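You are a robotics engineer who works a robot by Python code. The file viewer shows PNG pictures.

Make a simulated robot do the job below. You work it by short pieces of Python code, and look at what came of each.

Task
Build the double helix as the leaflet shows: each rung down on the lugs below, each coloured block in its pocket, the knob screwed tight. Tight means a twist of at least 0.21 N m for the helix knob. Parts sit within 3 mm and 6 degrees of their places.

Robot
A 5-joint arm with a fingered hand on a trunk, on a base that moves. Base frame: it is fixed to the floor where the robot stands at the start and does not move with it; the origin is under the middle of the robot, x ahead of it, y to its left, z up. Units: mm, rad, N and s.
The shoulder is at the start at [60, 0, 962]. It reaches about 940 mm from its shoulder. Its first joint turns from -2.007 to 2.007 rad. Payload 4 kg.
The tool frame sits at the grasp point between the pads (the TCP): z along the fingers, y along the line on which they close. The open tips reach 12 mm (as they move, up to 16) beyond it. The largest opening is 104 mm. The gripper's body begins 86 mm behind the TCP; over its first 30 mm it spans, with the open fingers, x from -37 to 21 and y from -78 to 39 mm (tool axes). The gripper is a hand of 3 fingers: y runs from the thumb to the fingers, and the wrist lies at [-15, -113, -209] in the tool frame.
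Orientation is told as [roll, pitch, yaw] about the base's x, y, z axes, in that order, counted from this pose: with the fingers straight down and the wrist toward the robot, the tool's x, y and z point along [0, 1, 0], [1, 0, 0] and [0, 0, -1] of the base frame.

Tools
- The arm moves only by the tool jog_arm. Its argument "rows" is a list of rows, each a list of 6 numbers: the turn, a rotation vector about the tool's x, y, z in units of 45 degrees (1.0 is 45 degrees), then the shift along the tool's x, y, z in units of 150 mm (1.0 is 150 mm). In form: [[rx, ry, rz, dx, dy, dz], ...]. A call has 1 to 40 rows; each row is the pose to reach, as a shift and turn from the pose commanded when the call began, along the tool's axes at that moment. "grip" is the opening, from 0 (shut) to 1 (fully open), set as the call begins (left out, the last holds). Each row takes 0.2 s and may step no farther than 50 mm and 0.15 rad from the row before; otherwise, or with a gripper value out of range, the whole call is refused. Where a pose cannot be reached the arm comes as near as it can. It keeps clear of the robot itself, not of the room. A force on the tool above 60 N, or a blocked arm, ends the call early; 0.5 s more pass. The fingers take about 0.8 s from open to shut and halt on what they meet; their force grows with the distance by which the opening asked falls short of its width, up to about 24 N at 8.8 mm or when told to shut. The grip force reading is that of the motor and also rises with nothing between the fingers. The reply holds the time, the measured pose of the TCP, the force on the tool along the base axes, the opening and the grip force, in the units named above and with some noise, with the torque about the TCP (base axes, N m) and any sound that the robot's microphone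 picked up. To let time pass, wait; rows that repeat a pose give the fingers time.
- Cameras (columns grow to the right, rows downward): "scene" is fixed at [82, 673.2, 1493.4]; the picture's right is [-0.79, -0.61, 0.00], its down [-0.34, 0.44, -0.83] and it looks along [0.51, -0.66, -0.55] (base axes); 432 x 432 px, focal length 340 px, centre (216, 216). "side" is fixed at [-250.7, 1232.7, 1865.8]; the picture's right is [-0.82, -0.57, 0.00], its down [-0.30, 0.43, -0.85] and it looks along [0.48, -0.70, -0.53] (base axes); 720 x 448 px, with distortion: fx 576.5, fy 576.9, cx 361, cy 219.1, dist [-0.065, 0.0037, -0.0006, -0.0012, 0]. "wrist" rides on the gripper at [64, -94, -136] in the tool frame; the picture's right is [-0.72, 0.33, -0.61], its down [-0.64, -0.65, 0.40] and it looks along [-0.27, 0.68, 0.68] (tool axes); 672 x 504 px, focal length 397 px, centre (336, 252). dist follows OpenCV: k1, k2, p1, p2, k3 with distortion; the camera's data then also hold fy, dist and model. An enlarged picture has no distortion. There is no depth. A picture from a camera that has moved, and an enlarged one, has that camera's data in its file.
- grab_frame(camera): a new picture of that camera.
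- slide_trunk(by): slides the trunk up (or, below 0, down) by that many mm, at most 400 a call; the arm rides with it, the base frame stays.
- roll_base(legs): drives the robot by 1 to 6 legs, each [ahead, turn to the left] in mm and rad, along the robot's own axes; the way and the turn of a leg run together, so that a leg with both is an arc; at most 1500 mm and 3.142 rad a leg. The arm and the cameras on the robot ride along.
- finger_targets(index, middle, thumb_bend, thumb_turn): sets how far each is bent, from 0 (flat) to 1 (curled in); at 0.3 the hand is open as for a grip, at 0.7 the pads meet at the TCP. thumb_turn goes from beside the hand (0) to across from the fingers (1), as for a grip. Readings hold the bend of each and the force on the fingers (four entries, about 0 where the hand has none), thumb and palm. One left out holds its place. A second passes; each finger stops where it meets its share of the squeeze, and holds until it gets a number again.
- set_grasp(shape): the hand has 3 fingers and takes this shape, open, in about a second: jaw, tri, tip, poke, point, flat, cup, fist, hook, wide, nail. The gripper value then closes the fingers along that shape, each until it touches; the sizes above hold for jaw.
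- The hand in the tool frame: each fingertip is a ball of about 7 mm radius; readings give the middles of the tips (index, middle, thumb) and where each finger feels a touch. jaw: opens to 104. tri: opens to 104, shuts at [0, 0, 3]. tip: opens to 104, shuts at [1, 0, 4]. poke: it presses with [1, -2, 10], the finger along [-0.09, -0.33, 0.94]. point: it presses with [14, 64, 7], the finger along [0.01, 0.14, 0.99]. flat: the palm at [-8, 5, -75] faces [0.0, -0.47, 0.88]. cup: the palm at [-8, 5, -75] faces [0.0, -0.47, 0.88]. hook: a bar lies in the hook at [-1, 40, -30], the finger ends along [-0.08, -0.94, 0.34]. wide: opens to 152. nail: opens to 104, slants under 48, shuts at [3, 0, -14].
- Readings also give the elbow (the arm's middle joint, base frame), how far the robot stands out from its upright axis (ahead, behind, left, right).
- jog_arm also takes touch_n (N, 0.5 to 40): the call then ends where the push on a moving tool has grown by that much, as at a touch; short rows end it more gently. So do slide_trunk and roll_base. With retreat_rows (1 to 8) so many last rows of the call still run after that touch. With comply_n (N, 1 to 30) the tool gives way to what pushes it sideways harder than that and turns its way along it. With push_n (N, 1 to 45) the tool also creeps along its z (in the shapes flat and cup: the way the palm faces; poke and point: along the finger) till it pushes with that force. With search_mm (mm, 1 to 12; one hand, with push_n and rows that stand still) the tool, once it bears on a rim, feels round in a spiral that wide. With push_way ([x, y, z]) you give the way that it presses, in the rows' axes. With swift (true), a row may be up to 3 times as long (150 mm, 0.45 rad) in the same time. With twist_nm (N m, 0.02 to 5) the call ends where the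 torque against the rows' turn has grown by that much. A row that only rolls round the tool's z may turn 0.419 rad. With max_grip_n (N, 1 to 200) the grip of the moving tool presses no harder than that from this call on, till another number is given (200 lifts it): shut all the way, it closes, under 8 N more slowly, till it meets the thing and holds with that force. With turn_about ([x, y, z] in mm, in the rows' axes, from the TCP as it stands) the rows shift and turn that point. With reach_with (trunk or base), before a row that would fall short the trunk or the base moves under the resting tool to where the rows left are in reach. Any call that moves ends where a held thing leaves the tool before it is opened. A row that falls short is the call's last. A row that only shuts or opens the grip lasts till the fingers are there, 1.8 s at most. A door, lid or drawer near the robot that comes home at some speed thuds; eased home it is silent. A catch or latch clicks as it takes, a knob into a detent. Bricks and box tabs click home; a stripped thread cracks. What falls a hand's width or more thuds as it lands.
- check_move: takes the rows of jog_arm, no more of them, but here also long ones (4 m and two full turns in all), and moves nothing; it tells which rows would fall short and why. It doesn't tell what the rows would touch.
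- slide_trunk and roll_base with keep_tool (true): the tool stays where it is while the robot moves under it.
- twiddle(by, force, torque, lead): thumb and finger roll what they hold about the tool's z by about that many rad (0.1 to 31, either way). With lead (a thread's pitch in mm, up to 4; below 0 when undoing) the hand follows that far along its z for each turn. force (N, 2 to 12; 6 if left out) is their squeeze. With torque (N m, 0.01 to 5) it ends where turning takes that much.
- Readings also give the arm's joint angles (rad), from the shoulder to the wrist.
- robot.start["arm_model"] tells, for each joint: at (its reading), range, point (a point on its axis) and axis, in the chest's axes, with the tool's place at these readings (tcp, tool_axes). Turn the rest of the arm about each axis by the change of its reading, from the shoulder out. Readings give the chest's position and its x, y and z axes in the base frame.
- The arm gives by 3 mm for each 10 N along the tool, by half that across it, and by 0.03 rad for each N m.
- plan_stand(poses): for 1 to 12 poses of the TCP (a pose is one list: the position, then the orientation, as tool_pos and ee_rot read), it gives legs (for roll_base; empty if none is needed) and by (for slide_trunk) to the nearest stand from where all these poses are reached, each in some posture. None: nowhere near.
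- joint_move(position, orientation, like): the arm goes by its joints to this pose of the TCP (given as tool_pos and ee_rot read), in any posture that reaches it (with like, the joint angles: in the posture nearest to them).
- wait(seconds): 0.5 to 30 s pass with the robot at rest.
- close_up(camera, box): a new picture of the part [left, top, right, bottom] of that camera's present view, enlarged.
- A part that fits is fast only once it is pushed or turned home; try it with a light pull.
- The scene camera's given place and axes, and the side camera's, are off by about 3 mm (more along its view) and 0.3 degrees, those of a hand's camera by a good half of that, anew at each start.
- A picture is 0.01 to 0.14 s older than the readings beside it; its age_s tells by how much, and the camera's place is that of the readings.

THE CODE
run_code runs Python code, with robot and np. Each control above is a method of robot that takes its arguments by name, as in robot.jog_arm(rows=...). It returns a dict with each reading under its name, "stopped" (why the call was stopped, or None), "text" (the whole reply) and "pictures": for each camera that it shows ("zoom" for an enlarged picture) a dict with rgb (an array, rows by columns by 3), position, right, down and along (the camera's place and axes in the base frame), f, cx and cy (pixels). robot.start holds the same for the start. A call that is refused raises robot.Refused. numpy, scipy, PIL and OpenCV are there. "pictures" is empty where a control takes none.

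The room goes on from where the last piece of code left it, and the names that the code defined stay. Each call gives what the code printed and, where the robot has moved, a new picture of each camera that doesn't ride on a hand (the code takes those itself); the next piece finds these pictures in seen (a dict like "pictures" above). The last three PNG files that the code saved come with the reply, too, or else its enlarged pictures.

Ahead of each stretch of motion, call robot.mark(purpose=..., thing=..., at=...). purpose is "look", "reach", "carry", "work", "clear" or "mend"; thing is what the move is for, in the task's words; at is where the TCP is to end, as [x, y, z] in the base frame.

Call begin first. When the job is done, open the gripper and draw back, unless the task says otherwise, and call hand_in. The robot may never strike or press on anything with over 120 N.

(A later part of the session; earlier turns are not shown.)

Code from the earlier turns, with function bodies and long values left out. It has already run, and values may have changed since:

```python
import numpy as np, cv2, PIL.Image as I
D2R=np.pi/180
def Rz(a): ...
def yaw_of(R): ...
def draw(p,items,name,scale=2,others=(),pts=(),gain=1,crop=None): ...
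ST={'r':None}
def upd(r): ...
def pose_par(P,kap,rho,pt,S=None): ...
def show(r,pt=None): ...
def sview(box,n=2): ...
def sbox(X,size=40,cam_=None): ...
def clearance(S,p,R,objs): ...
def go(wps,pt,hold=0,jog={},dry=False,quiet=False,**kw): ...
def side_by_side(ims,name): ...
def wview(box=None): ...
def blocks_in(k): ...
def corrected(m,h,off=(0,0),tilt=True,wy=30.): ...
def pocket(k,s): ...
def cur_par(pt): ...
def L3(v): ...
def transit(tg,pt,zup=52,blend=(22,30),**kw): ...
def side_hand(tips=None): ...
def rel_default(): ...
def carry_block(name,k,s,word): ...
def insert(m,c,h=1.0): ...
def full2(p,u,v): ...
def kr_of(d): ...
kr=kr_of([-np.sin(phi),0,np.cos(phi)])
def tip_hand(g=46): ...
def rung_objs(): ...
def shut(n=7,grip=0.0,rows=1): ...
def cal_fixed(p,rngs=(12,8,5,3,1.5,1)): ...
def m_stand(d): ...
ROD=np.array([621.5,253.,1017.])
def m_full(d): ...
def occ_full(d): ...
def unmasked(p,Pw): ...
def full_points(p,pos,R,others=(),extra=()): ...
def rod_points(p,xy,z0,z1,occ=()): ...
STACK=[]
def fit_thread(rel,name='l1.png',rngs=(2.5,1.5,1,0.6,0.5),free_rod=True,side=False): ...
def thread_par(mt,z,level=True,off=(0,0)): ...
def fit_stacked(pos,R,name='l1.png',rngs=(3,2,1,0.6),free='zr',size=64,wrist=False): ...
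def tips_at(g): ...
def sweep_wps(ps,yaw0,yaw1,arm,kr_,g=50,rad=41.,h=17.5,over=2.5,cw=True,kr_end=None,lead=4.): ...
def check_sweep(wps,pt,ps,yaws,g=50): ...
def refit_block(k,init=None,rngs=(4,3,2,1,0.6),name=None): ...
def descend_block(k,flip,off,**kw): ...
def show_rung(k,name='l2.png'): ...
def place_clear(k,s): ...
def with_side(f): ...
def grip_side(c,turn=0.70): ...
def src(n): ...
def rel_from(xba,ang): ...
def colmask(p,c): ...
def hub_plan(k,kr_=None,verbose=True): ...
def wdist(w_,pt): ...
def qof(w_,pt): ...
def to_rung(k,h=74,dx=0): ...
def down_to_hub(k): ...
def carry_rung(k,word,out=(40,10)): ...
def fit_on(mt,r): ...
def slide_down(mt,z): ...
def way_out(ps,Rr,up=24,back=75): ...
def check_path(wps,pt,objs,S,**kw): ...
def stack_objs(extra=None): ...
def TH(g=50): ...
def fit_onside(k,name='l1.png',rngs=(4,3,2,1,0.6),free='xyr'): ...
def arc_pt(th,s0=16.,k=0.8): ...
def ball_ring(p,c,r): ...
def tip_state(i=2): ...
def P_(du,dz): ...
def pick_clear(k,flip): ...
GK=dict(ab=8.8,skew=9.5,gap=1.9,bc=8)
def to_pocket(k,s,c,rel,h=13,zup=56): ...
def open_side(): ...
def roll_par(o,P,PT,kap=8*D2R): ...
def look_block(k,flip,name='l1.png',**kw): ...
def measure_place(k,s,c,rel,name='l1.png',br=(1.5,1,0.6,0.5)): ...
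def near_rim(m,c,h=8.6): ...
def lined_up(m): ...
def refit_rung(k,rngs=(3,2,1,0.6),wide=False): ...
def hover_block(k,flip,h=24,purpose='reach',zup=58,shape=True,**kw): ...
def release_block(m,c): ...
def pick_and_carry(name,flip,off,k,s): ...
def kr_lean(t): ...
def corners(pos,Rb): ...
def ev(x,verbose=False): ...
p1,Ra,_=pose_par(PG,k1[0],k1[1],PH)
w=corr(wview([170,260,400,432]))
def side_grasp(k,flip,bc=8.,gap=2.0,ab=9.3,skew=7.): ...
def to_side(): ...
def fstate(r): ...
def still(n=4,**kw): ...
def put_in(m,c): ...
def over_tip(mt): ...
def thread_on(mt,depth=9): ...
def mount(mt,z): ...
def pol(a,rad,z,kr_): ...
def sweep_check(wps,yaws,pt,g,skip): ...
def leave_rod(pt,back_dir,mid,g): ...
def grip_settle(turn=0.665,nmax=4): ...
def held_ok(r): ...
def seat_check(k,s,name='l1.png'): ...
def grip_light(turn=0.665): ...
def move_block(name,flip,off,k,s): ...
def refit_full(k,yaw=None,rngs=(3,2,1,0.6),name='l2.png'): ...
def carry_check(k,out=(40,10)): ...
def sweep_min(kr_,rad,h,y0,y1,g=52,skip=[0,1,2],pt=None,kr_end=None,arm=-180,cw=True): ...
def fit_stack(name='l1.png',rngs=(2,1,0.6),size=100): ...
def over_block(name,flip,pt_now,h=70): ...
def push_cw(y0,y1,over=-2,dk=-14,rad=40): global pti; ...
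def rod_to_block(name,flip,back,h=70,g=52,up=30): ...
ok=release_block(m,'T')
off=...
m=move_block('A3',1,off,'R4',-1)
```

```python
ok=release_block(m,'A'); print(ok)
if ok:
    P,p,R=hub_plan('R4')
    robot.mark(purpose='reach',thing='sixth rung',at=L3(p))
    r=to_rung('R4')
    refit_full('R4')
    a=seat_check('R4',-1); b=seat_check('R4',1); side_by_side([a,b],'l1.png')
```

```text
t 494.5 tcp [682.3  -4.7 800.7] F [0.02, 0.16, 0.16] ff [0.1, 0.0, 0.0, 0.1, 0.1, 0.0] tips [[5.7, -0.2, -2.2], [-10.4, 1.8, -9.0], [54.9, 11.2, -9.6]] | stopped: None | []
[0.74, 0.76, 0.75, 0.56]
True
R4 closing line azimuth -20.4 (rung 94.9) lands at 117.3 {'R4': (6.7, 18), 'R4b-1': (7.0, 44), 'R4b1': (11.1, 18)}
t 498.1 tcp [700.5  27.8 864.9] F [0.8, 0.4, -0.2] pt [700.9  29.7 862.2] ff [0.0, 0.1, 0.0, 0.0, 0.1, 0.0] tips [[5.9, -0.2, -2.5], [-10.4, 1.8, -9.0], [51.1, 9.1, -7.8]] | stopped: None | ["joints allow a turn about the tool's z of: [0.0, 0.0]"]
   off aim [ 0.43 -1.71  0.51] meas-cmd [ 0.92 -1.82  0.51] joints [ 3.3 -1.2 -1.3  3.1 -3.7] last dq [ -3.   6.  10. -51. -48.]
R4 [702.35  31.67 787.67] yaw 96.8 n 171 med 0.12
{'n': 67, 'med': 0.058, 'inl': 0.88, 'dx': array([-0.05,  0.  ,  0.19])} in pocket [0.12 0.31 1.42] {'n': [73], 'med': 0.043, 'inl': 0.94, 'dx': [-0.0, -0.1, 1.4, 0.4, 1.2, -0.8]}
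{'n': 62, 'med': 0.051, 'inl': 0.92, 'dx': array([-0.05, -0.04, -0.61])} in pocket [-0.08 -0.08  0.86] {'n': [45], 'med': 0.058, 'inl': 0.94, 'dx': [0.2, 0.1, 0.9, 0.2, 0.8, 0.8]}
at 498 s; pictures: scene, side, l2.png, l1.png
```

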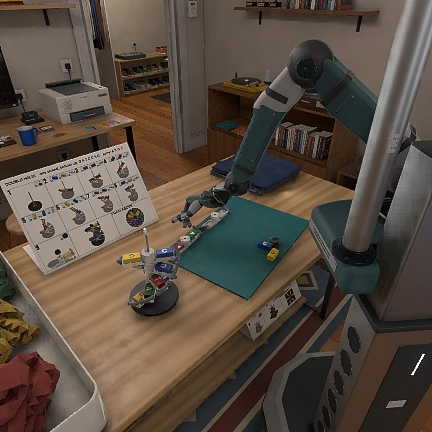

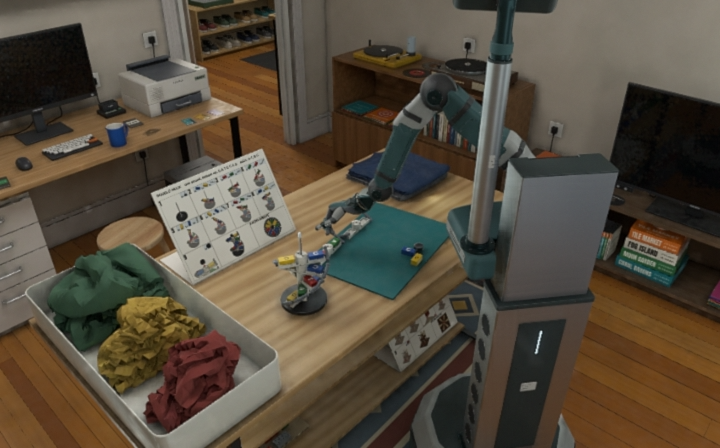

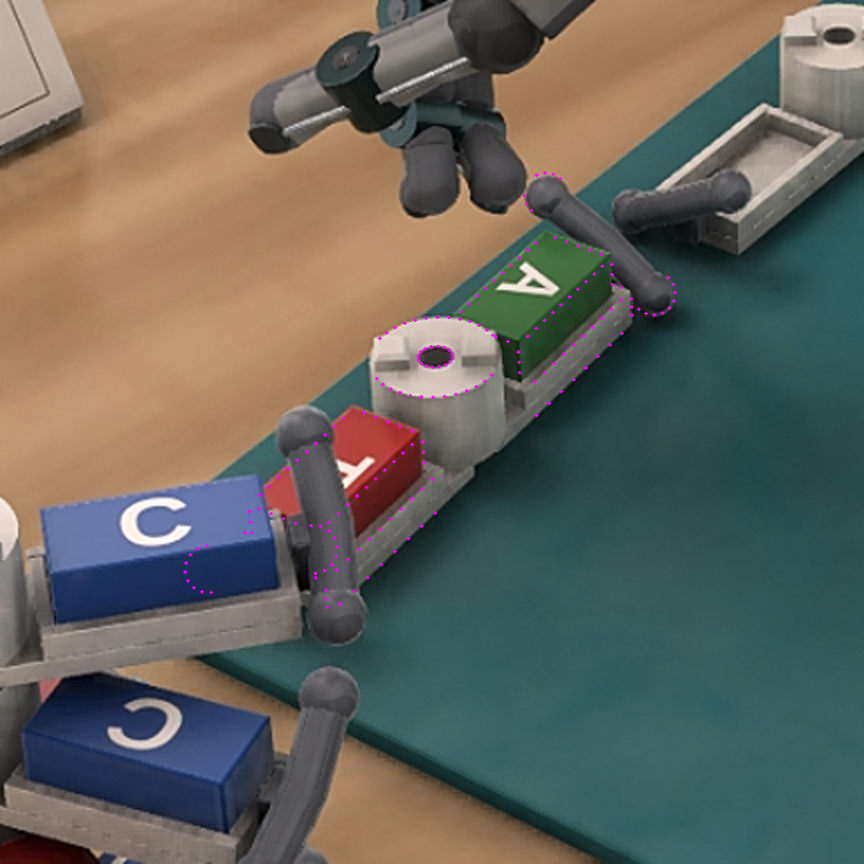

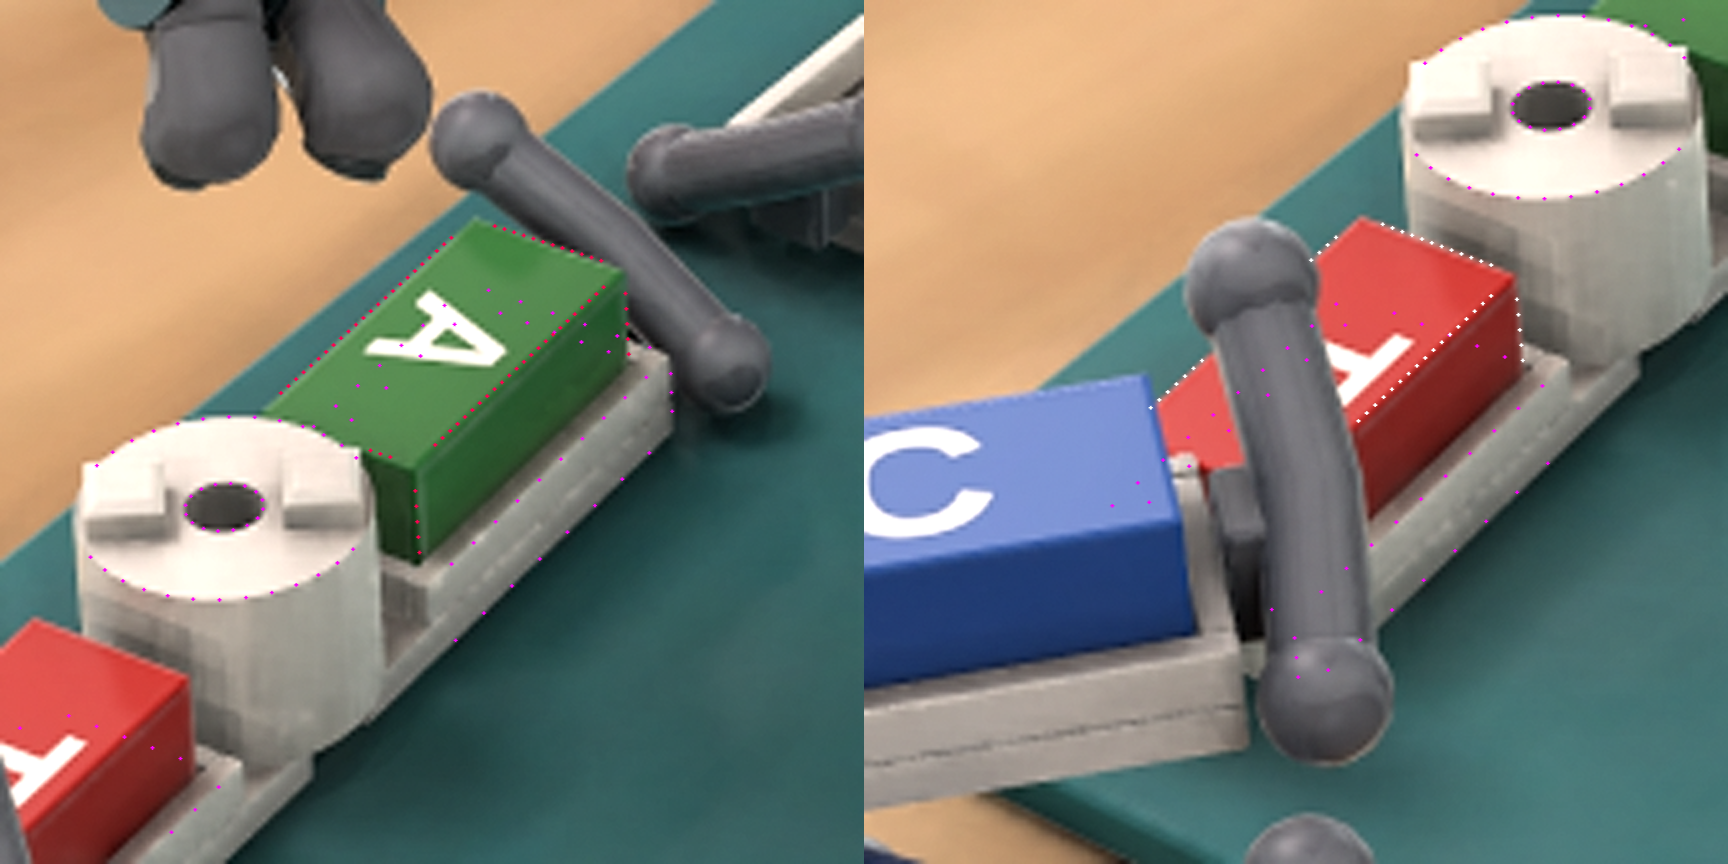

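```python
P,p,R=hub_plan('R4')
r=down_to_hub('R4')
if not r['stopped']:
    r=shut(7); refit_full('R4',rngs=(2,1,0.6),name=None); print(r.get('touch'))
    w_,wd=carry_check('R4',out=(-15,5))
    assert w_>8 and wd>272 and 21<r['opening']<25 and r['grip_force']>6
    mt=carry_rung('R4','sixth rung',out=(-15,5))
```

```text
R4 closing line azimuth -20.4 (rung 96.8) lands at 119.2 {'R4': (6.7, 18), 'R4b-1': (6.9, 44), 'R4b1': (10.3, 18)}
t 499.0 tcp [700.5  28.  865. ] F [-0.2, 0.1, 0.0] ff [0.0, 0.0, 0.1, 0.0, 0.0, 0.0] tips [[0.1, 54.5, 4.4], [-8.0, -4.2, -47.2], [0.4, -56.9, 1.6]] | stopped: None | []
t 507.8 tcp [701.7  31.4 809. ] F [-0.3, 0.5, 0.8] pt [702.1  33.3 806.3] ff [0.0, 0.0, 0.0, 0.0, 0.0, 0.1] tips [[-0.6, 29.7, 3.8], [-8.0, -4.2, -47.2], [0.4, -31.2, 3.2]] | stopped: None | ["joints allow a turn about the tool's z of: [0.0, 0.0]"]
   off aim [-0.27  1.62 -0.88] meas-cmd [-0.28  0.81 -0.12] joints [-1.3 -0.1 -0.7  2.6  2. ] last dq [ -0.  46. -21. -25.   0.]
t 509.3 tcp [701.7  31.3 809.3] F [0.18, -0.03, 0.13] ff [7.6, 0.1, 0.0, 0.0, 7.7, 0.1] tips [[-0.3, 17.5, 3.4], [-9.1, -4.2, -51.8], [0.0, -21.2, 3.0]] | stopped: None | ['touch: [[-0.7, 13.4, 3.6], -, [-0.1, -16.2, 3.4]]', "joints allow a turn about the tool's z of: [0.0, 0.0]"]
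opening 23.3 grip 6.9
R4 [700.96  31.6  787.67] yaw 95.9 n 116 med 0.14
[[-0.7, 13.4, 3.6], None, [-0.1, -16.2, 3.4]]
least gap to rod/stack 23.0, least wrist distance 391
in hand [-10.5  -1.   18.8]
t 513.4 tcp [ 622.6  250.6 1049.3] F [0.2, 0.1, 0.1] pt [ 622.2  252.5 1046.6] ff [6.9, 0.0, 0.0, 0.1, 6.9, 0.0] tips [[-0.3, 17.5, 3.4], [-9.4, -3.1, -59.0], [0.0, -21.2, 3.0]] | stopped: None | ['touch: [[0.1, 14.7, 4.5], -, [0.3, -16.2, 2.7]]', "joints allow a turn about the tool's z of: [0.0, 0.0]"]
   off aim [ 0.26  0.25 -0.26] meas-cmd [ 0.37 -0.   -0.11] joints [ 0.6  0.4  1.9 -6.  -0.5] last dq [ -7.  28.  -6. -22.  -0.]
hole bottom - rod top [-0.36 -1.06 11.13] lean x -0.12 y 0.20 yaw 118.6 rod [622.28 251.98] cam shift [-0.41 -0.78  0.17] in hand [-9.9 -1.1 19.8]
   fits [(103, 0.08), (30, 0.09), (122, 0.15), (108, 0.09)] rod [(3, -0.02), (3, 0.0), (14, 0.0), (14, 0.01)]
at 513 s; pictures: scene, side, l1.png
```

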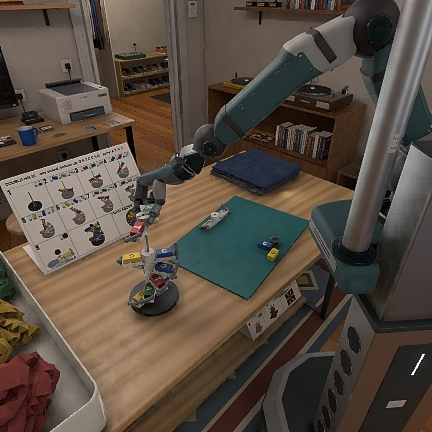

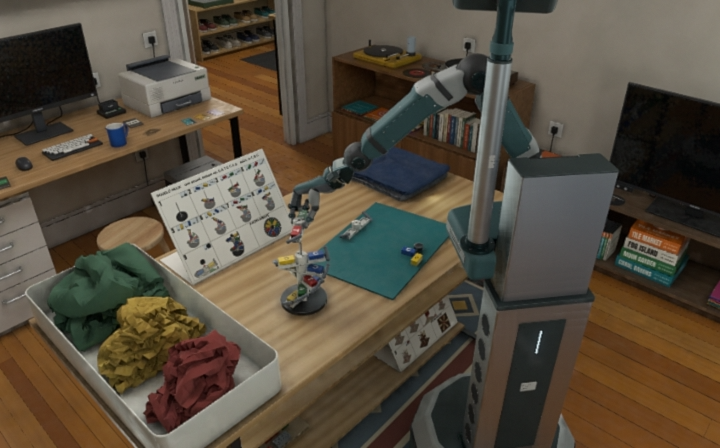

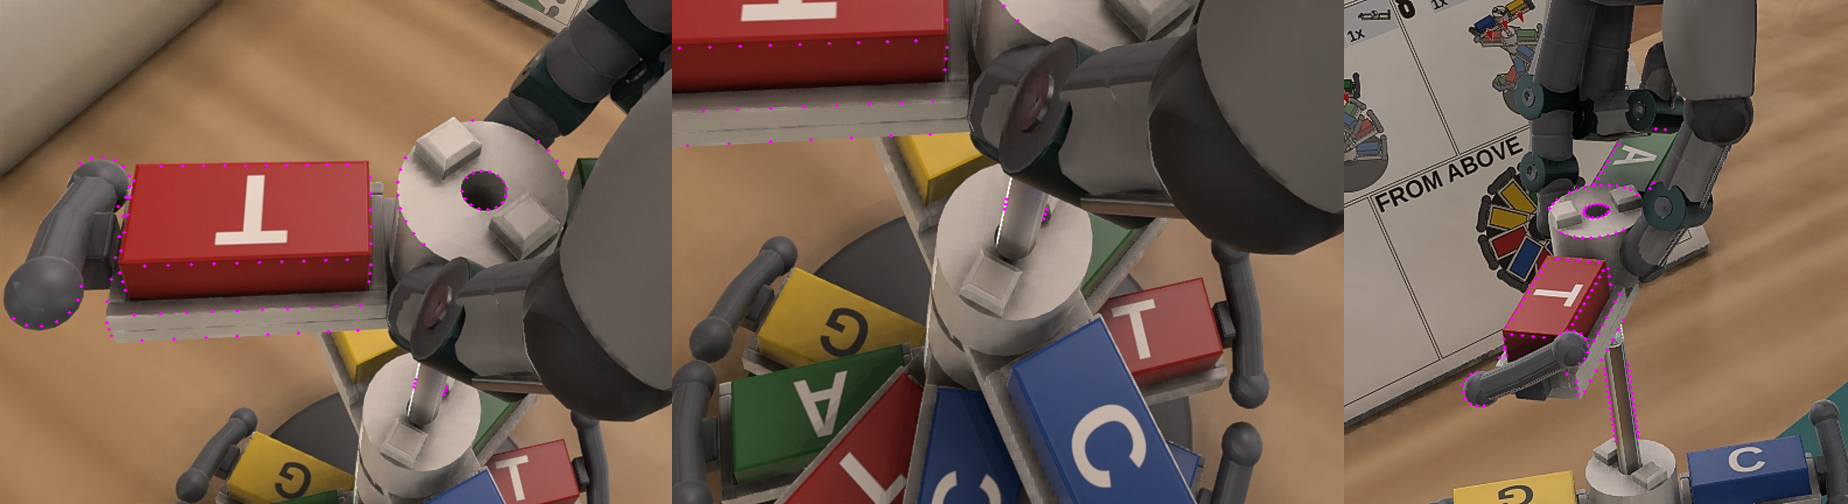

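```python
mt,ps,Rr=mount(mt,STACK[-1][1][2]+30.8)
if ps is not None and ps[2]<STACK[-1][1][2]+34:
    robot.mark(purpose='work',thing='sixth rung',at=L3(pol(296,41,ps[2]+21,kr)[:3]))
    r=upd(robot.jog_arm(rows=[[0]*6],grip=0.5,max_grip_n=200)); show(r)
    ps,Rr=fit_stacked(ps,Rr)
    pti=np.array(r['fingertips'][0]); y0=yaw_of(Rr); y1=yaw_of(STACK[-1][2])+36; cur=cur_par(pti); print(y0,y1)
    for dk in (-14,-8,0): print(dk,sweep_min(cur[3:]+np.array([dk,0])*D2R,40,17.5,y0,y1)[0])
```

```text
t 514.4 tcp [ 622.7  250.8 1040.1] F [0.3, 0.3, -0.8] pt [ 621.5  252.  1018. ] ff [6.9, 0.0, 0.0, 0.1, 6.9, 0.0] tips [[-0.3, 17.5, 3.4], [-9.4, -3.1, -59.0], [0.0, -21.2, 3.0]] | stopped: None | ['touch: [[-1.3, 13.7, 3.8], -, [0.4, -17.2, 3.1]]', "joints allow a turn about the tool's z of: [0.0, 0.0]"]
   off aim [ 0.09 -0.84 -0.49] meas-cmd [ 0.04 -0.88 -0.49] joints [ 0.9 -0.2  1.6 -1.3 -5.4] last dq [ -0.  12.   2. -14.   2.]
hole bottom - rod top [-0.01 -0.14  2.36] lean x -0.16 y 0.15 yaw 118.7 rod [621.98 252.24] cam shift [-0.05 -0.47  0.27] in hand [-10.   -1.   19.9]
   fits [(106, 0.09), (30, 0.08), (126, 0.12), (119, 0.08)] rod [(11, 0.01), (11, -0.0)]
t 515.6 tcp [ 623.   251.9 1028.1] F [-0.3, 0.4, -0.3] pt [ 621.9  253.2 1005.9] ff [7.1, 0.1, 0.0, 0.0, 7.0, 0.0] tips [[-0.3, 17.5, 3.4], [-9.4, -3.1, -59.0], [0.0, -21.2, 3.0]] | stopped: None | ['touch: [[-1.0, 14.3, 4.3], -, [0.1, -16.1, 2.9]]', "joints allow a turn about the tool's z of: [0.0, 0.0]"]
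   off aim [ 0.32  0.08 -1.12] meas-cmd [ 0.42  0.11 -1.19] joints [ 0.   3.2 -1.4 -1.8 -4.5] last dq [ -0.  10.   3. -13.   0.]
hole bottom - rod top [-0.15 -0.15 -9.48] lean x -0.27 y 0.10 yaw 118.7 rod [622.   252.26] cam shift [ 0.01 -0.68  0.56] in hand [-9.9 -1.  19.6]
   fits [(104, 0.09), (30, 0.08), (121, 0.11), (118, 0.07)] rod [(6, -0.01), (6, 0.01)]
t 518.5 tcp [623.3 251.8 971.6] F [-0.9, -0.8, 0.8] pt [622.3 253.  949.7] ff [7.6, 0.0, 0.1, 0.0, 7.2, 0.0] tips [[-0.3, 17.5, 3.4], [-9.4, -3.1, -59.0], [-0.8, -20.7, 2.5]] | stopped: None | ['touch: [[-0.6, 14.6, 3.4], -, [-0.1, -15.7, 2.5]]', "joints allow a turn about the tool's z of: [0.0, 0.0]"]
   off aim [ 0.63 -0.14  0.72] meas-cmd [ 0.51 -0.63  1.34] joints [ 1.  -3.1  1.  -0.1 -6.1] last dq [ -0.  12.   0. -12.   0.]
rung on the rod: bottom z 950.01 yaw 118.4 xy [622.03 252.31] n 111 med 0.16
t 519.7 tcp [622.6 250.8 969.9] F [0.03, -0.28, 0.9] ff [0.1, 0.0, 0.0, 0.0, 0.0, 0.0] tips [[-0.5, 32.3, 4.0], [-9.0, -4.0, -48.1], [-0.2, -34.2, 3.3]] | stopped: None | ["joints allow a turn about the tool's z of: [0.0, 0.0]"]
rung on the rod: bottom z 950.05 yaw 118.6 xy [622.1  252.39] n 131 med 0.15
118.62315228722036 87.64039847244509
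-14 (5.6, 0)
-8 (4.8, 0)
0 (2.8, 41)
at 520 s; pictures: scene, side, l2.png, l1.png
```

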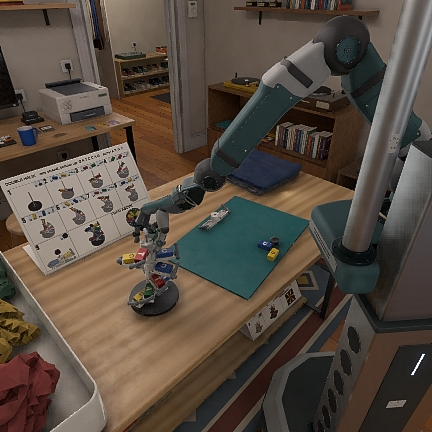

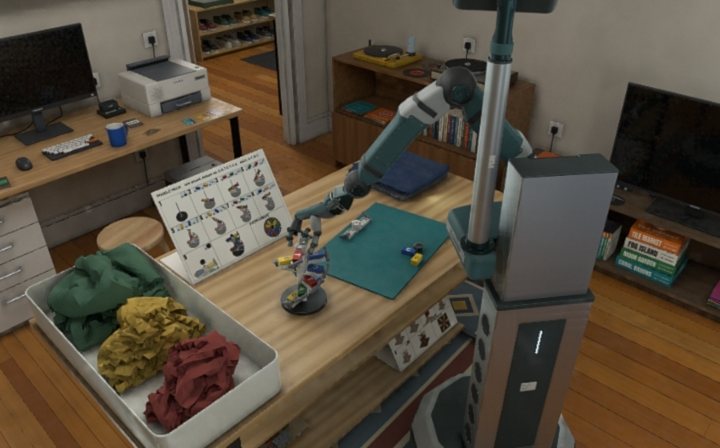

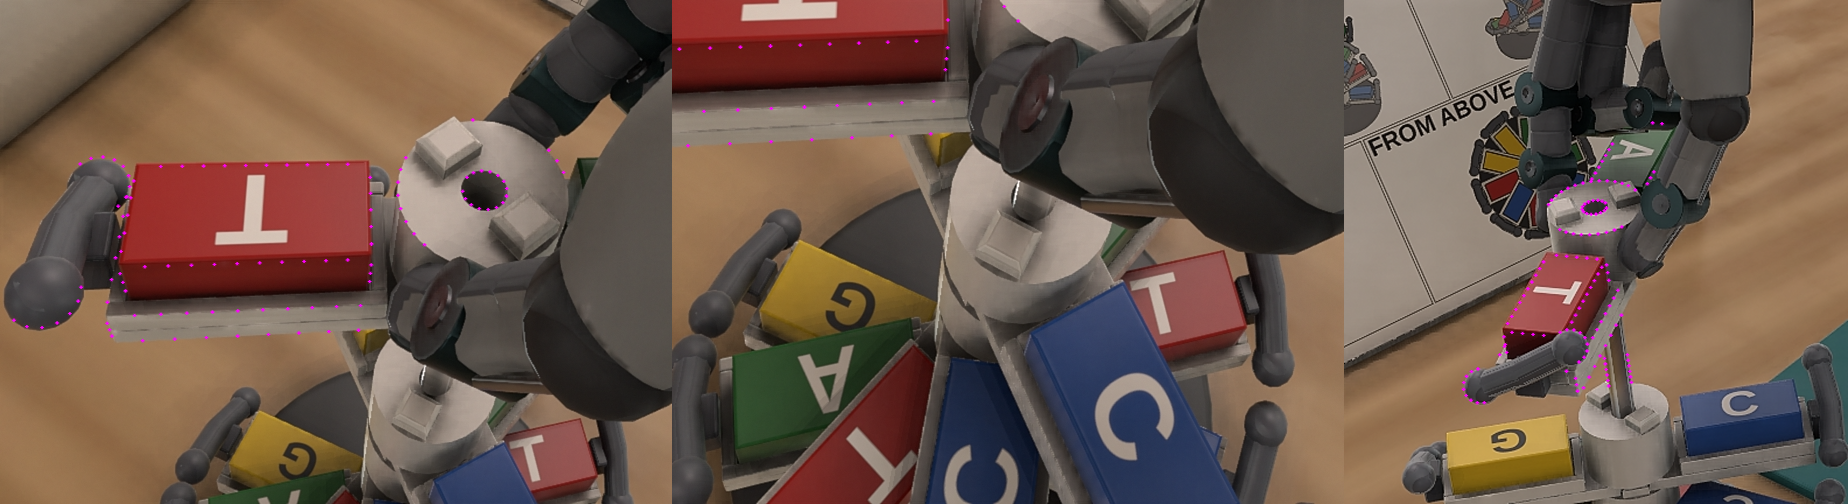

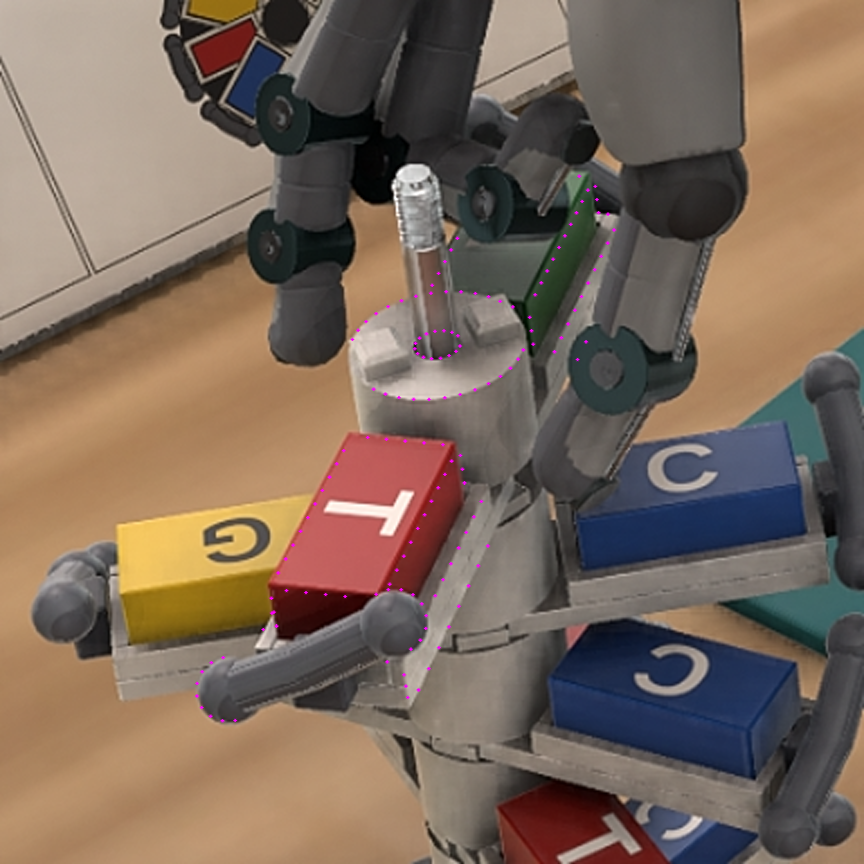

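```python
ps2,Rr2=push_cw(y0,y1,over=-2.5,dk=-10)
```

```text
(5.1, 0) {'new': (4.9, 0, 2, 3), 'rod': (17.6, 39, 0, 3), 's4': (23.1, 18, 0, 3)}
t 523.6 tcp [607.5 215.2 976.1] F [-0.5, -1.2, 0.6] pt [638.9 216.2 967.6] ff [0.0, 0.0, 0.0, 0.0, 0.0, 0.0] tips [[-0.5, 32.3, 4.0], [-8.6, -4.0, -47.0], [-0.2, -34.2, 3.3]] | stopped: None | ["joints allow a turn about the tool's z of: [0.0, 0.0]"]
   off aim [-0.06  0.12  0.08] meas-cmd [-0.11  0.18  0.15] joints [-0.2 -0.4  0.7 -1.5 -0.8] last dq [-0. -6. 10. -4.  0.]
rung on the rod: bottom z 946.67 yaw 87.8 xy [622.08 252.36] n 147 med 0.15
at 524 s; pictures: scene, side, l1.png
```

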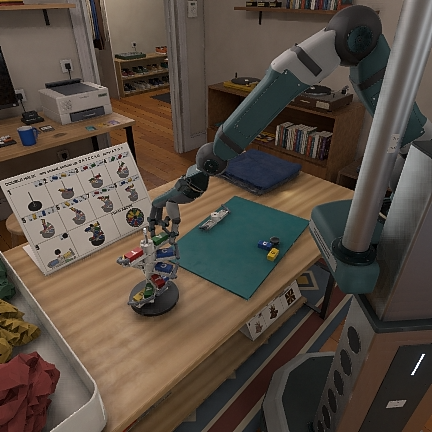

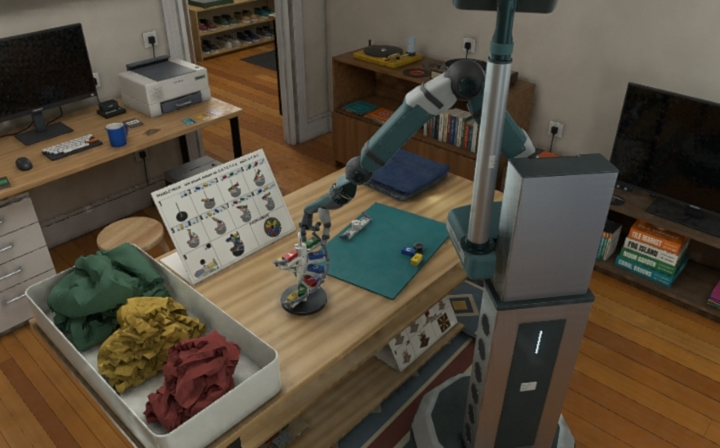

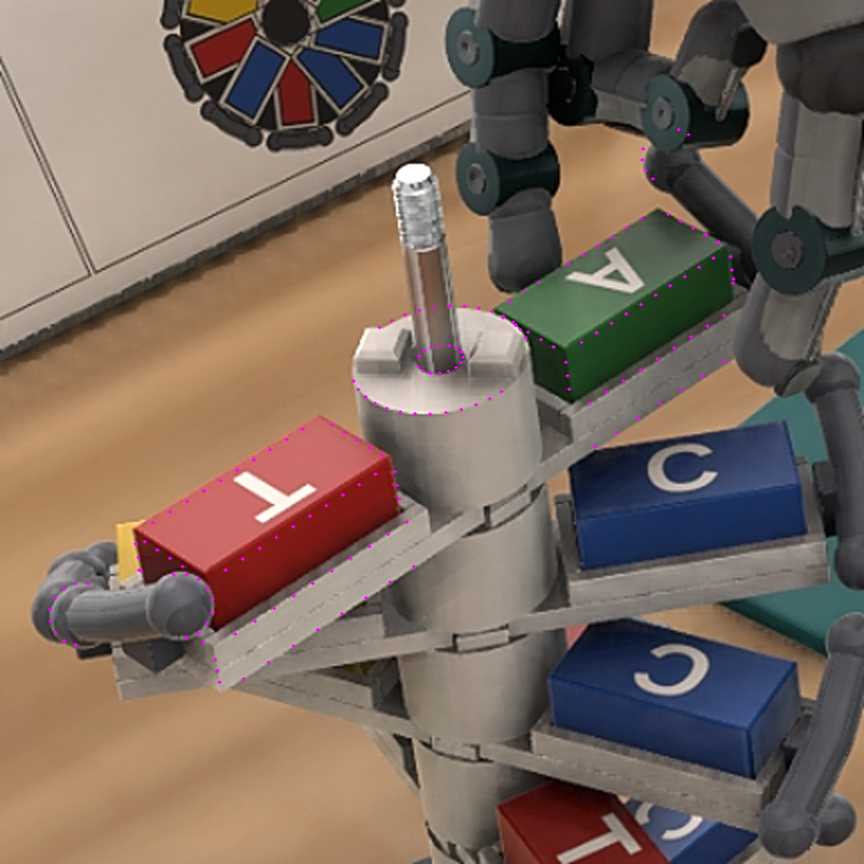

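```python
STACK.append(('full',ps2,Rr2)); fit_stack(name=None)
p1=sview(sbox(np.r_[ROD[:2],935],30),4); w=wview()
side_by_side([draw(p1,[],None,2,gain=1.4),draw(w,[],None,1,gain=1.3)],'l1.png')
print(ST['r'].get('touch'),ST['r']['finger forces'])
```

```text
rung 1 z 806.73 (step 0.00) yaw 91.5 off nominal -0.5 n 61 med 0.17
rung 2 z 834.14 (step 27.41) yaw 126.1 off nominal -1.9 n 76 med 0.09
rung 3 z 862.59 (step 28.45) yaw 162.2 off nominal -1.8 n 83 med 0.11
rung 4 z 889.53 (step 26.95) yaw 16.8 off nominal -3.2 n 105 med 0.14
rung 5 z 917.47 (step 27.93) yaw 51.9 off nominal -4.1 n 105 med 0.14
rung 6 z 946.60 (step 29.13) yaw 87.7 off nominal -4.3 n 173 med 0.18
Traceback (most recent call last):
  File "code219", line 1, in <module>
    STACK.append(('full',ps2,Rr2)); fit_stack(name=None)
                                    ~~~~~~~~~^^^^^^^^^^^
  File "code200", line 20, in fit_stack
    I.fromarray(im).save(name)
    ~~~~~~~~~~~~~~~~~~~~^^^^^^
ValueError: unknown file extension:
at 524 s; pictures: 4983_zoom.png, 4984_zoom.png, 4985_zoom.png
```

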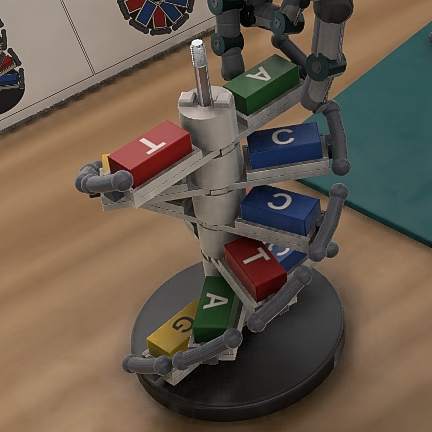

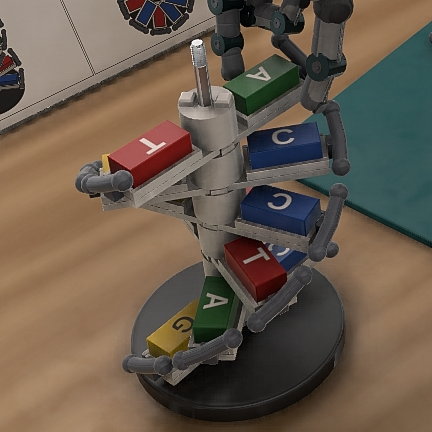

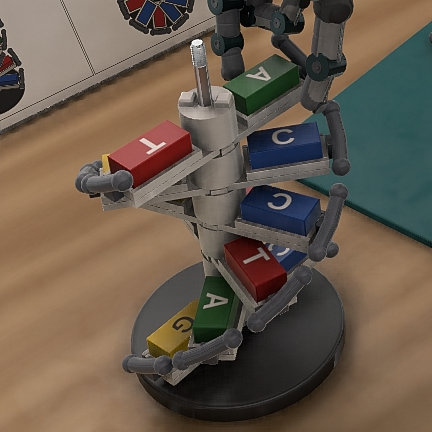

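```python
print(len(STACK))
p1=sview(sbox(np.r_[ROD[:2],935],30),4); w=wview()
side_by_side([draw(p1,[],None,2,gain=1.4),draw(w,[],None,1,gain=1.3)],'l1.png')
print(ST['r'].get('touch'),ST['r']['finger forces'])
```

```text
6
None [0.0, 0.0, 0.0, 0.0, 0.0, 0.0]
at 524 s; pictures: l1.png
```

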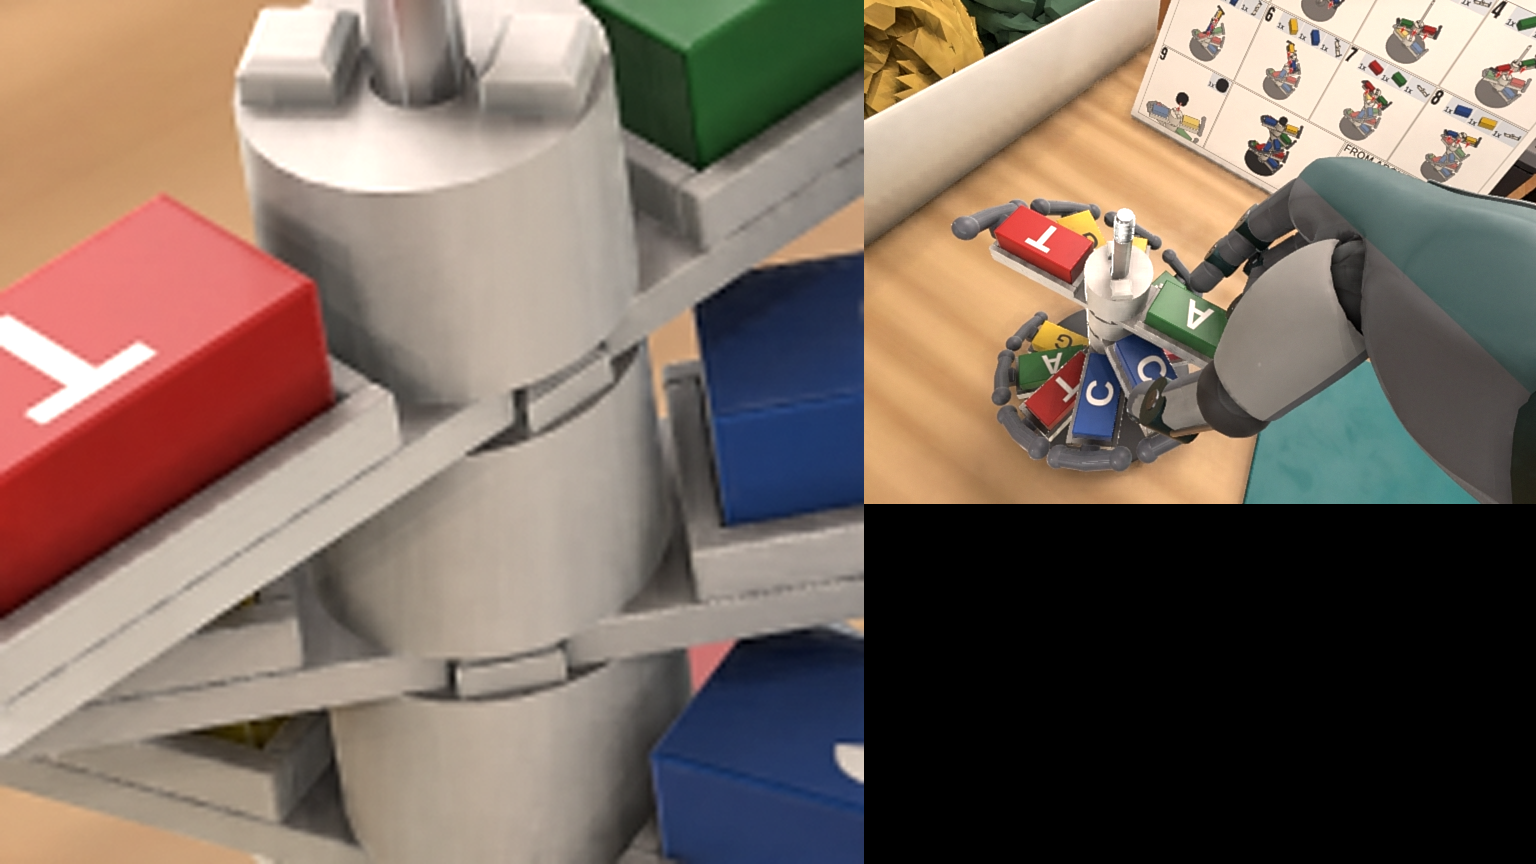

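```python
refit_rung('R7'); P,p,R=hub_plan('R7')
ptt=np.array(ST['r']['fingertips'][2]); ct=cur_par(ptt); ps=STACK[-1][1]; Rr=STACK[-1][2]
print('thumb',ct[:3].round(1),'az %.1f rad %.1f h %.1f'%(np.degrees(np.arctan2(ct[1]-ROD[1],ct[0]-ROD[0]))%360,np.linalg.norm(ct[:2]-ROD[:2]),ct[2]-ps[2]),np.degrees(ct[3:]))
top=STACK.pop()
for h in (11,14,17.5):
  for rad in (36,42):
    for dk in (0,-5):
        k_=ct[3:]+np.array([dk,0])*D2R; w=[]
        for y in (87.7,94):
            w_=pol(y+180-np.degrees(np.arcsin(17.5/rad)),rad,ps[2]+h,k_); p,R,_=pose_par(w_[:3],w_[3],w_[4],ptt); S=TH(52); keep=np.ones(len(S),bool); keep[[18,19,20]]=False; objs=stack_objs(('full',ps,Rz(y*D2R)))
            w.append((min(clearance(S[keep],p,R,objs).items(),key=lambda kv:kv[1]),clearance(S[[18,19,20]],p,R,objs)))
        print(h,rad,dk,w[0][0],w[1][0],w[1][1])
STACK.append(top)
```

```text
R7 [ 710.  -139.6  787.7] 92.7 {'n': 127, 'med': 0.045, 'inl': 0.97, 'dx': array([ 0.,  0., -0.])}
R7 closing line azimuth -37.5 (rung 92.7) lands at 132.2 {'R7': (6.1, 18)}
thumb [573.3 216.5 977.9] az 216.3 rad 60.4 h 31.3 [36.26873798 44.05504433]
11 36 0 ('new', (2.6, 18)) ('new', (2.0, 38)) {'new': (-4.5, 0), 's4': (11.8, 0), 'rod': (22.5, 0)}
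11 36 -5 ('new', (1.8, 18)) ('new', (2.1, 18)) {'new': (-4.6, 0), 's4': (11.7, 0), 'rod': (22.4, 0)}
11 42 0 ('new', (-0.3, 36)) ('new', (-4.0, 38)) {'new': (-4.5, 0), 's4': (12.1, 0), 'rod': (28.5, 0)}
11 42 -5 ('new', (0.2, 36)) ('new', (-4.0, 36)) {'new': (-4.6, 0), 's4': (11.9, 0), 'rod': (28.5, 0)}
14 36 0 ('new', (3.7, 18)) ('new', (3.0, 38)) {'new': (-2.4, 0), 's4': (14.8, 0), 'rod': (22.5, 0)}
14 36 -5 ('new', (3.1, 18)) ('new', (3.4, 18)) {'new': (-2.5, 0), 's4': (14.7, 0), 'rod': (22.4, 0)}
14 42 0 ('new', (1.3, 36)) ('new', (-2.4, 38)) {'new': (-2.4, 0), 's4': (15.0, 0), 'rod': (28.5, 0)}
14 42 -5 ('new', (1.5, 36)) ('new', (-2.3, 38)) {'new': (-2.6, 0), 's4': (14.9, 0), 'rod': (28.5, 0)}
17.5 36 0 ('new', (5.7, 18)) ('new', (4.8, 38)) {'new': (-1.4, 0), 's4': (18.3, 0), 'rod': (22.5, 0)}
17.5 36 -5 ('new', (5.3, 18)) ('new', (4.8, 38)) {'new': (-1.5, 0), 's4': (18.2, 0), 'rod': (22.4, 0)}
17.5 42 0 ('new', (3.8, 36)) ('new', (-0.0, 38)) {'new': (-1.4, 0), 's4': (18.5, 0), 'rod': (28.5, 0)}
17.5 42 -5 ('new', (3.6, 36)) ('new', (-0.4, 38)) {'new': (-1.5, 0), 's4': (18.4, 0), 'rod': (28.5, 0)}
at 524 s; pictures: 4991_zoom.png, 4992_zoom.png
```

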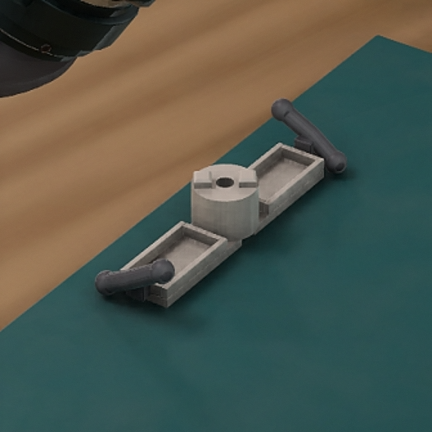

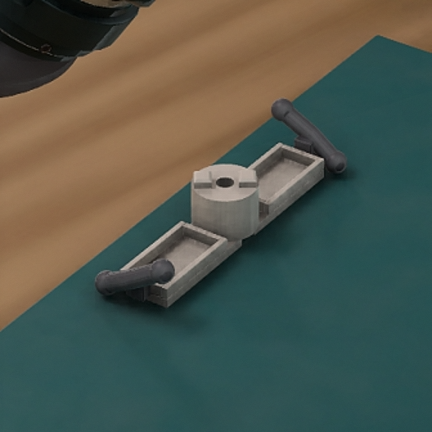

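```python
k_=ct[3:]; rad=36; da=np.degrees(np.arcsin(18.7/rad))
wps=[pol(267.7-da-9,rad+1,ps[2]+17.5,k_),pol(267.7-da,rad,ps[2]+17.5,k_),pol(274-da,rad,ps[2]+17.5,k_)]
c=check_path(wps[:1],ptt,stack_objs(),TH(52)); print(c)
assert min(v[0] for v in c.values())>2.5
robot.mark(purpose='work',thing='sixth rung',at=L3(pose_par(wps[-1][:3],k_[0],k_[1],ptt)[0]))
r=go(wps,ptt,blend=2,vmax=5,vend=0.8,acc=0.8,jog=dict(touch_n=2.5))
fit_stack(rngs=(4,3,2,1,0.6))
```

```text
{'s5': (4.6, 18, 3, 4), 's4': (18.3, 18, 3, 4), 'rod': (23.3, 18, 3, 4)}
t 526.8 tcp [639.3 219.  963. ] F [-0.2, 0.2, 1.8] pt [605.1 221.4 965. ] ff [0.0, 0.0, 0.1, 0.0, 0.1, 0.0] tips [[-0.5, 32.3, 4.0], [-8.6, -4.0, -47.0], [-1.2, -35.3, 3.0]] | stopped: None | ["joints allow a turn about the tool's z of: [0.0, 0.0]"]
   off aim [-0.4   1.13  0.93] meas-cmd [-0.42  0.87  0.89] joints [-1.5 -1.  -1.7  4.6  3.7] last dq [ 4.  2. -4.  2.  0.]
rung 1 z 806.73 (step 0.00) yaw 91.5 off nominal -0.5 n 62 med 0.16
rung 2 z 834.75 (step 28.02) yaw 126.4 off nominal -1.6 n 74 med 0.09
rung 3 z 862.46 (step 27.71) yaw 162.4 off nominal -1.6 n 81 med 0.11
rung 4 z 889.46 (step 27.00) yaw 16.9 off nominal -3.1 n 103 med 0.13
rung 5 z 917.40 (step 27.94) yaw 52.4 off nominal -3.6 n 109 med 0.13
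rung 6 z 945.85 (step 28.45) yaw 89.0 off nominal -3.0 n 164 med 0.20
at 527 s; pictures: scene, side, l1.png
```

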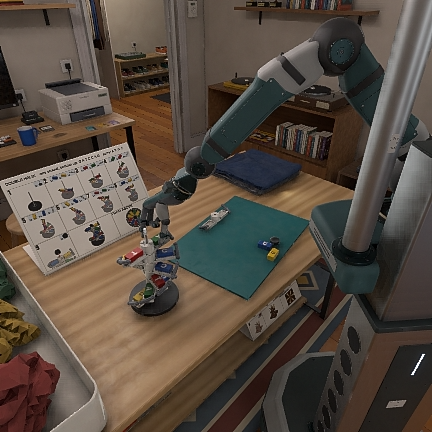

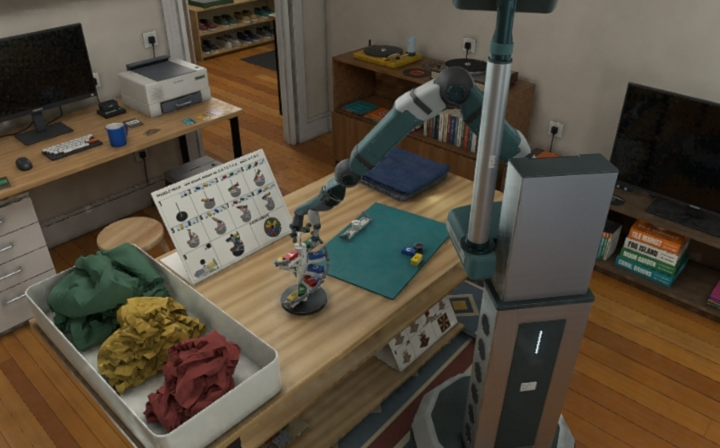

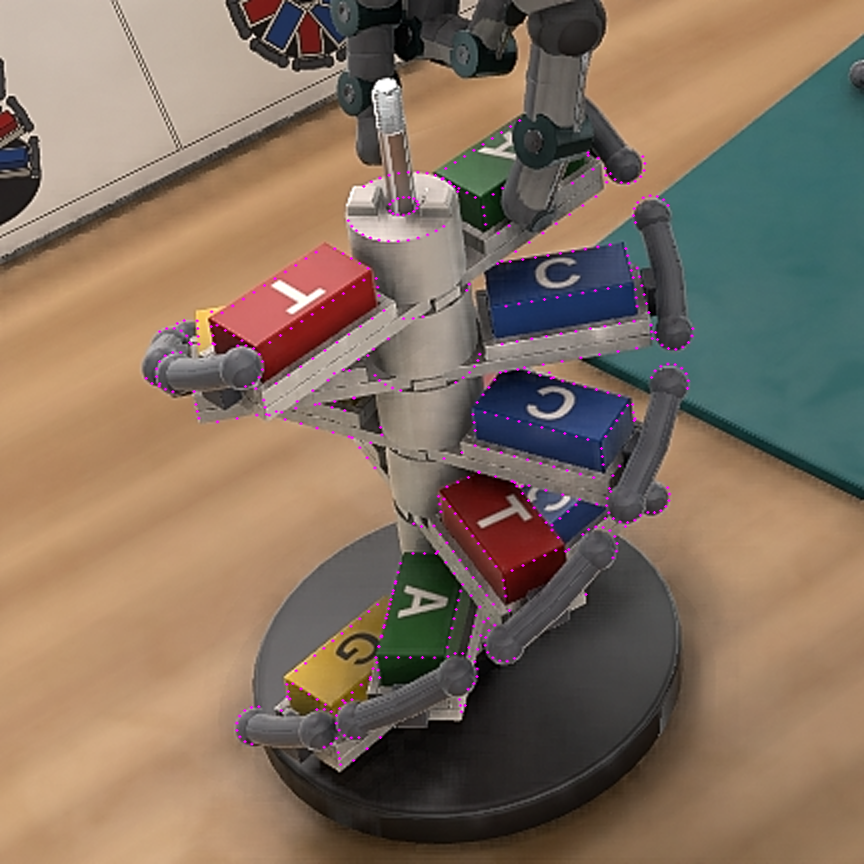

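```python
w_=pol(274-da+4.8,rad,ps[2]+17,k_)
r=go([w_],ptt,vmax=1.2,vend=0.8,acc=0.8,jog=dict(touch_n=2.5))
fit_stack(rngs=(4,3,2,1,0.6))
```

```text
t 527.8 tcp [642.4 216.5 961.9] F [-0.4, 0.1, -0.3] pt [608.2 218.9 963.9] ff [0.0, 0.0, 0.0, 0.0, 0.4, 0.0] tips [[-0.5, 32.3, 4.0], [-8.6, -4.0, -47.0], [-0.5, -35.5, 2.7]] | stopped: None | ['touch: [-, -, [1.3, -26.6, 1.7]]', "joints allow a turn about the tool's z of: [0.0, 0.0]"]
   off aim [-0.03 -0.04  0.29] meas-cmd [-0.13 -0.23  0.43] joints [ 0.1 -0.6 -1.8  5.4 -2. ] last dq [ 3.  3. -3.  1. -0.]
rung 1 z 806.64 (step 0.00) yaw 91.7 off nominal -0.3 n 59 med 0.16
rung 2 z 834.79 (step 28.15) yaw 126.6 off nominal -1.4 n 74 med 0.08
rung 3 z 862.52 (step 27.73) yaw 162.6 off nominal -1.4 n 82 med 0.10
rung 4 z 889.46 (step 26.94) yaw 19.6 off nominal -0.4 n 100 med 0.13
rung 5 z 917.65 (step 28.18) yaw 57.1 off nominal 1.1 n 105 med 0.12
rung 6 z 946.20 (step 28.56) yaw 94.2 off nominal 2.2 n 167 med 0.20
at 528 s; pictures: scene, side, l1.png
```

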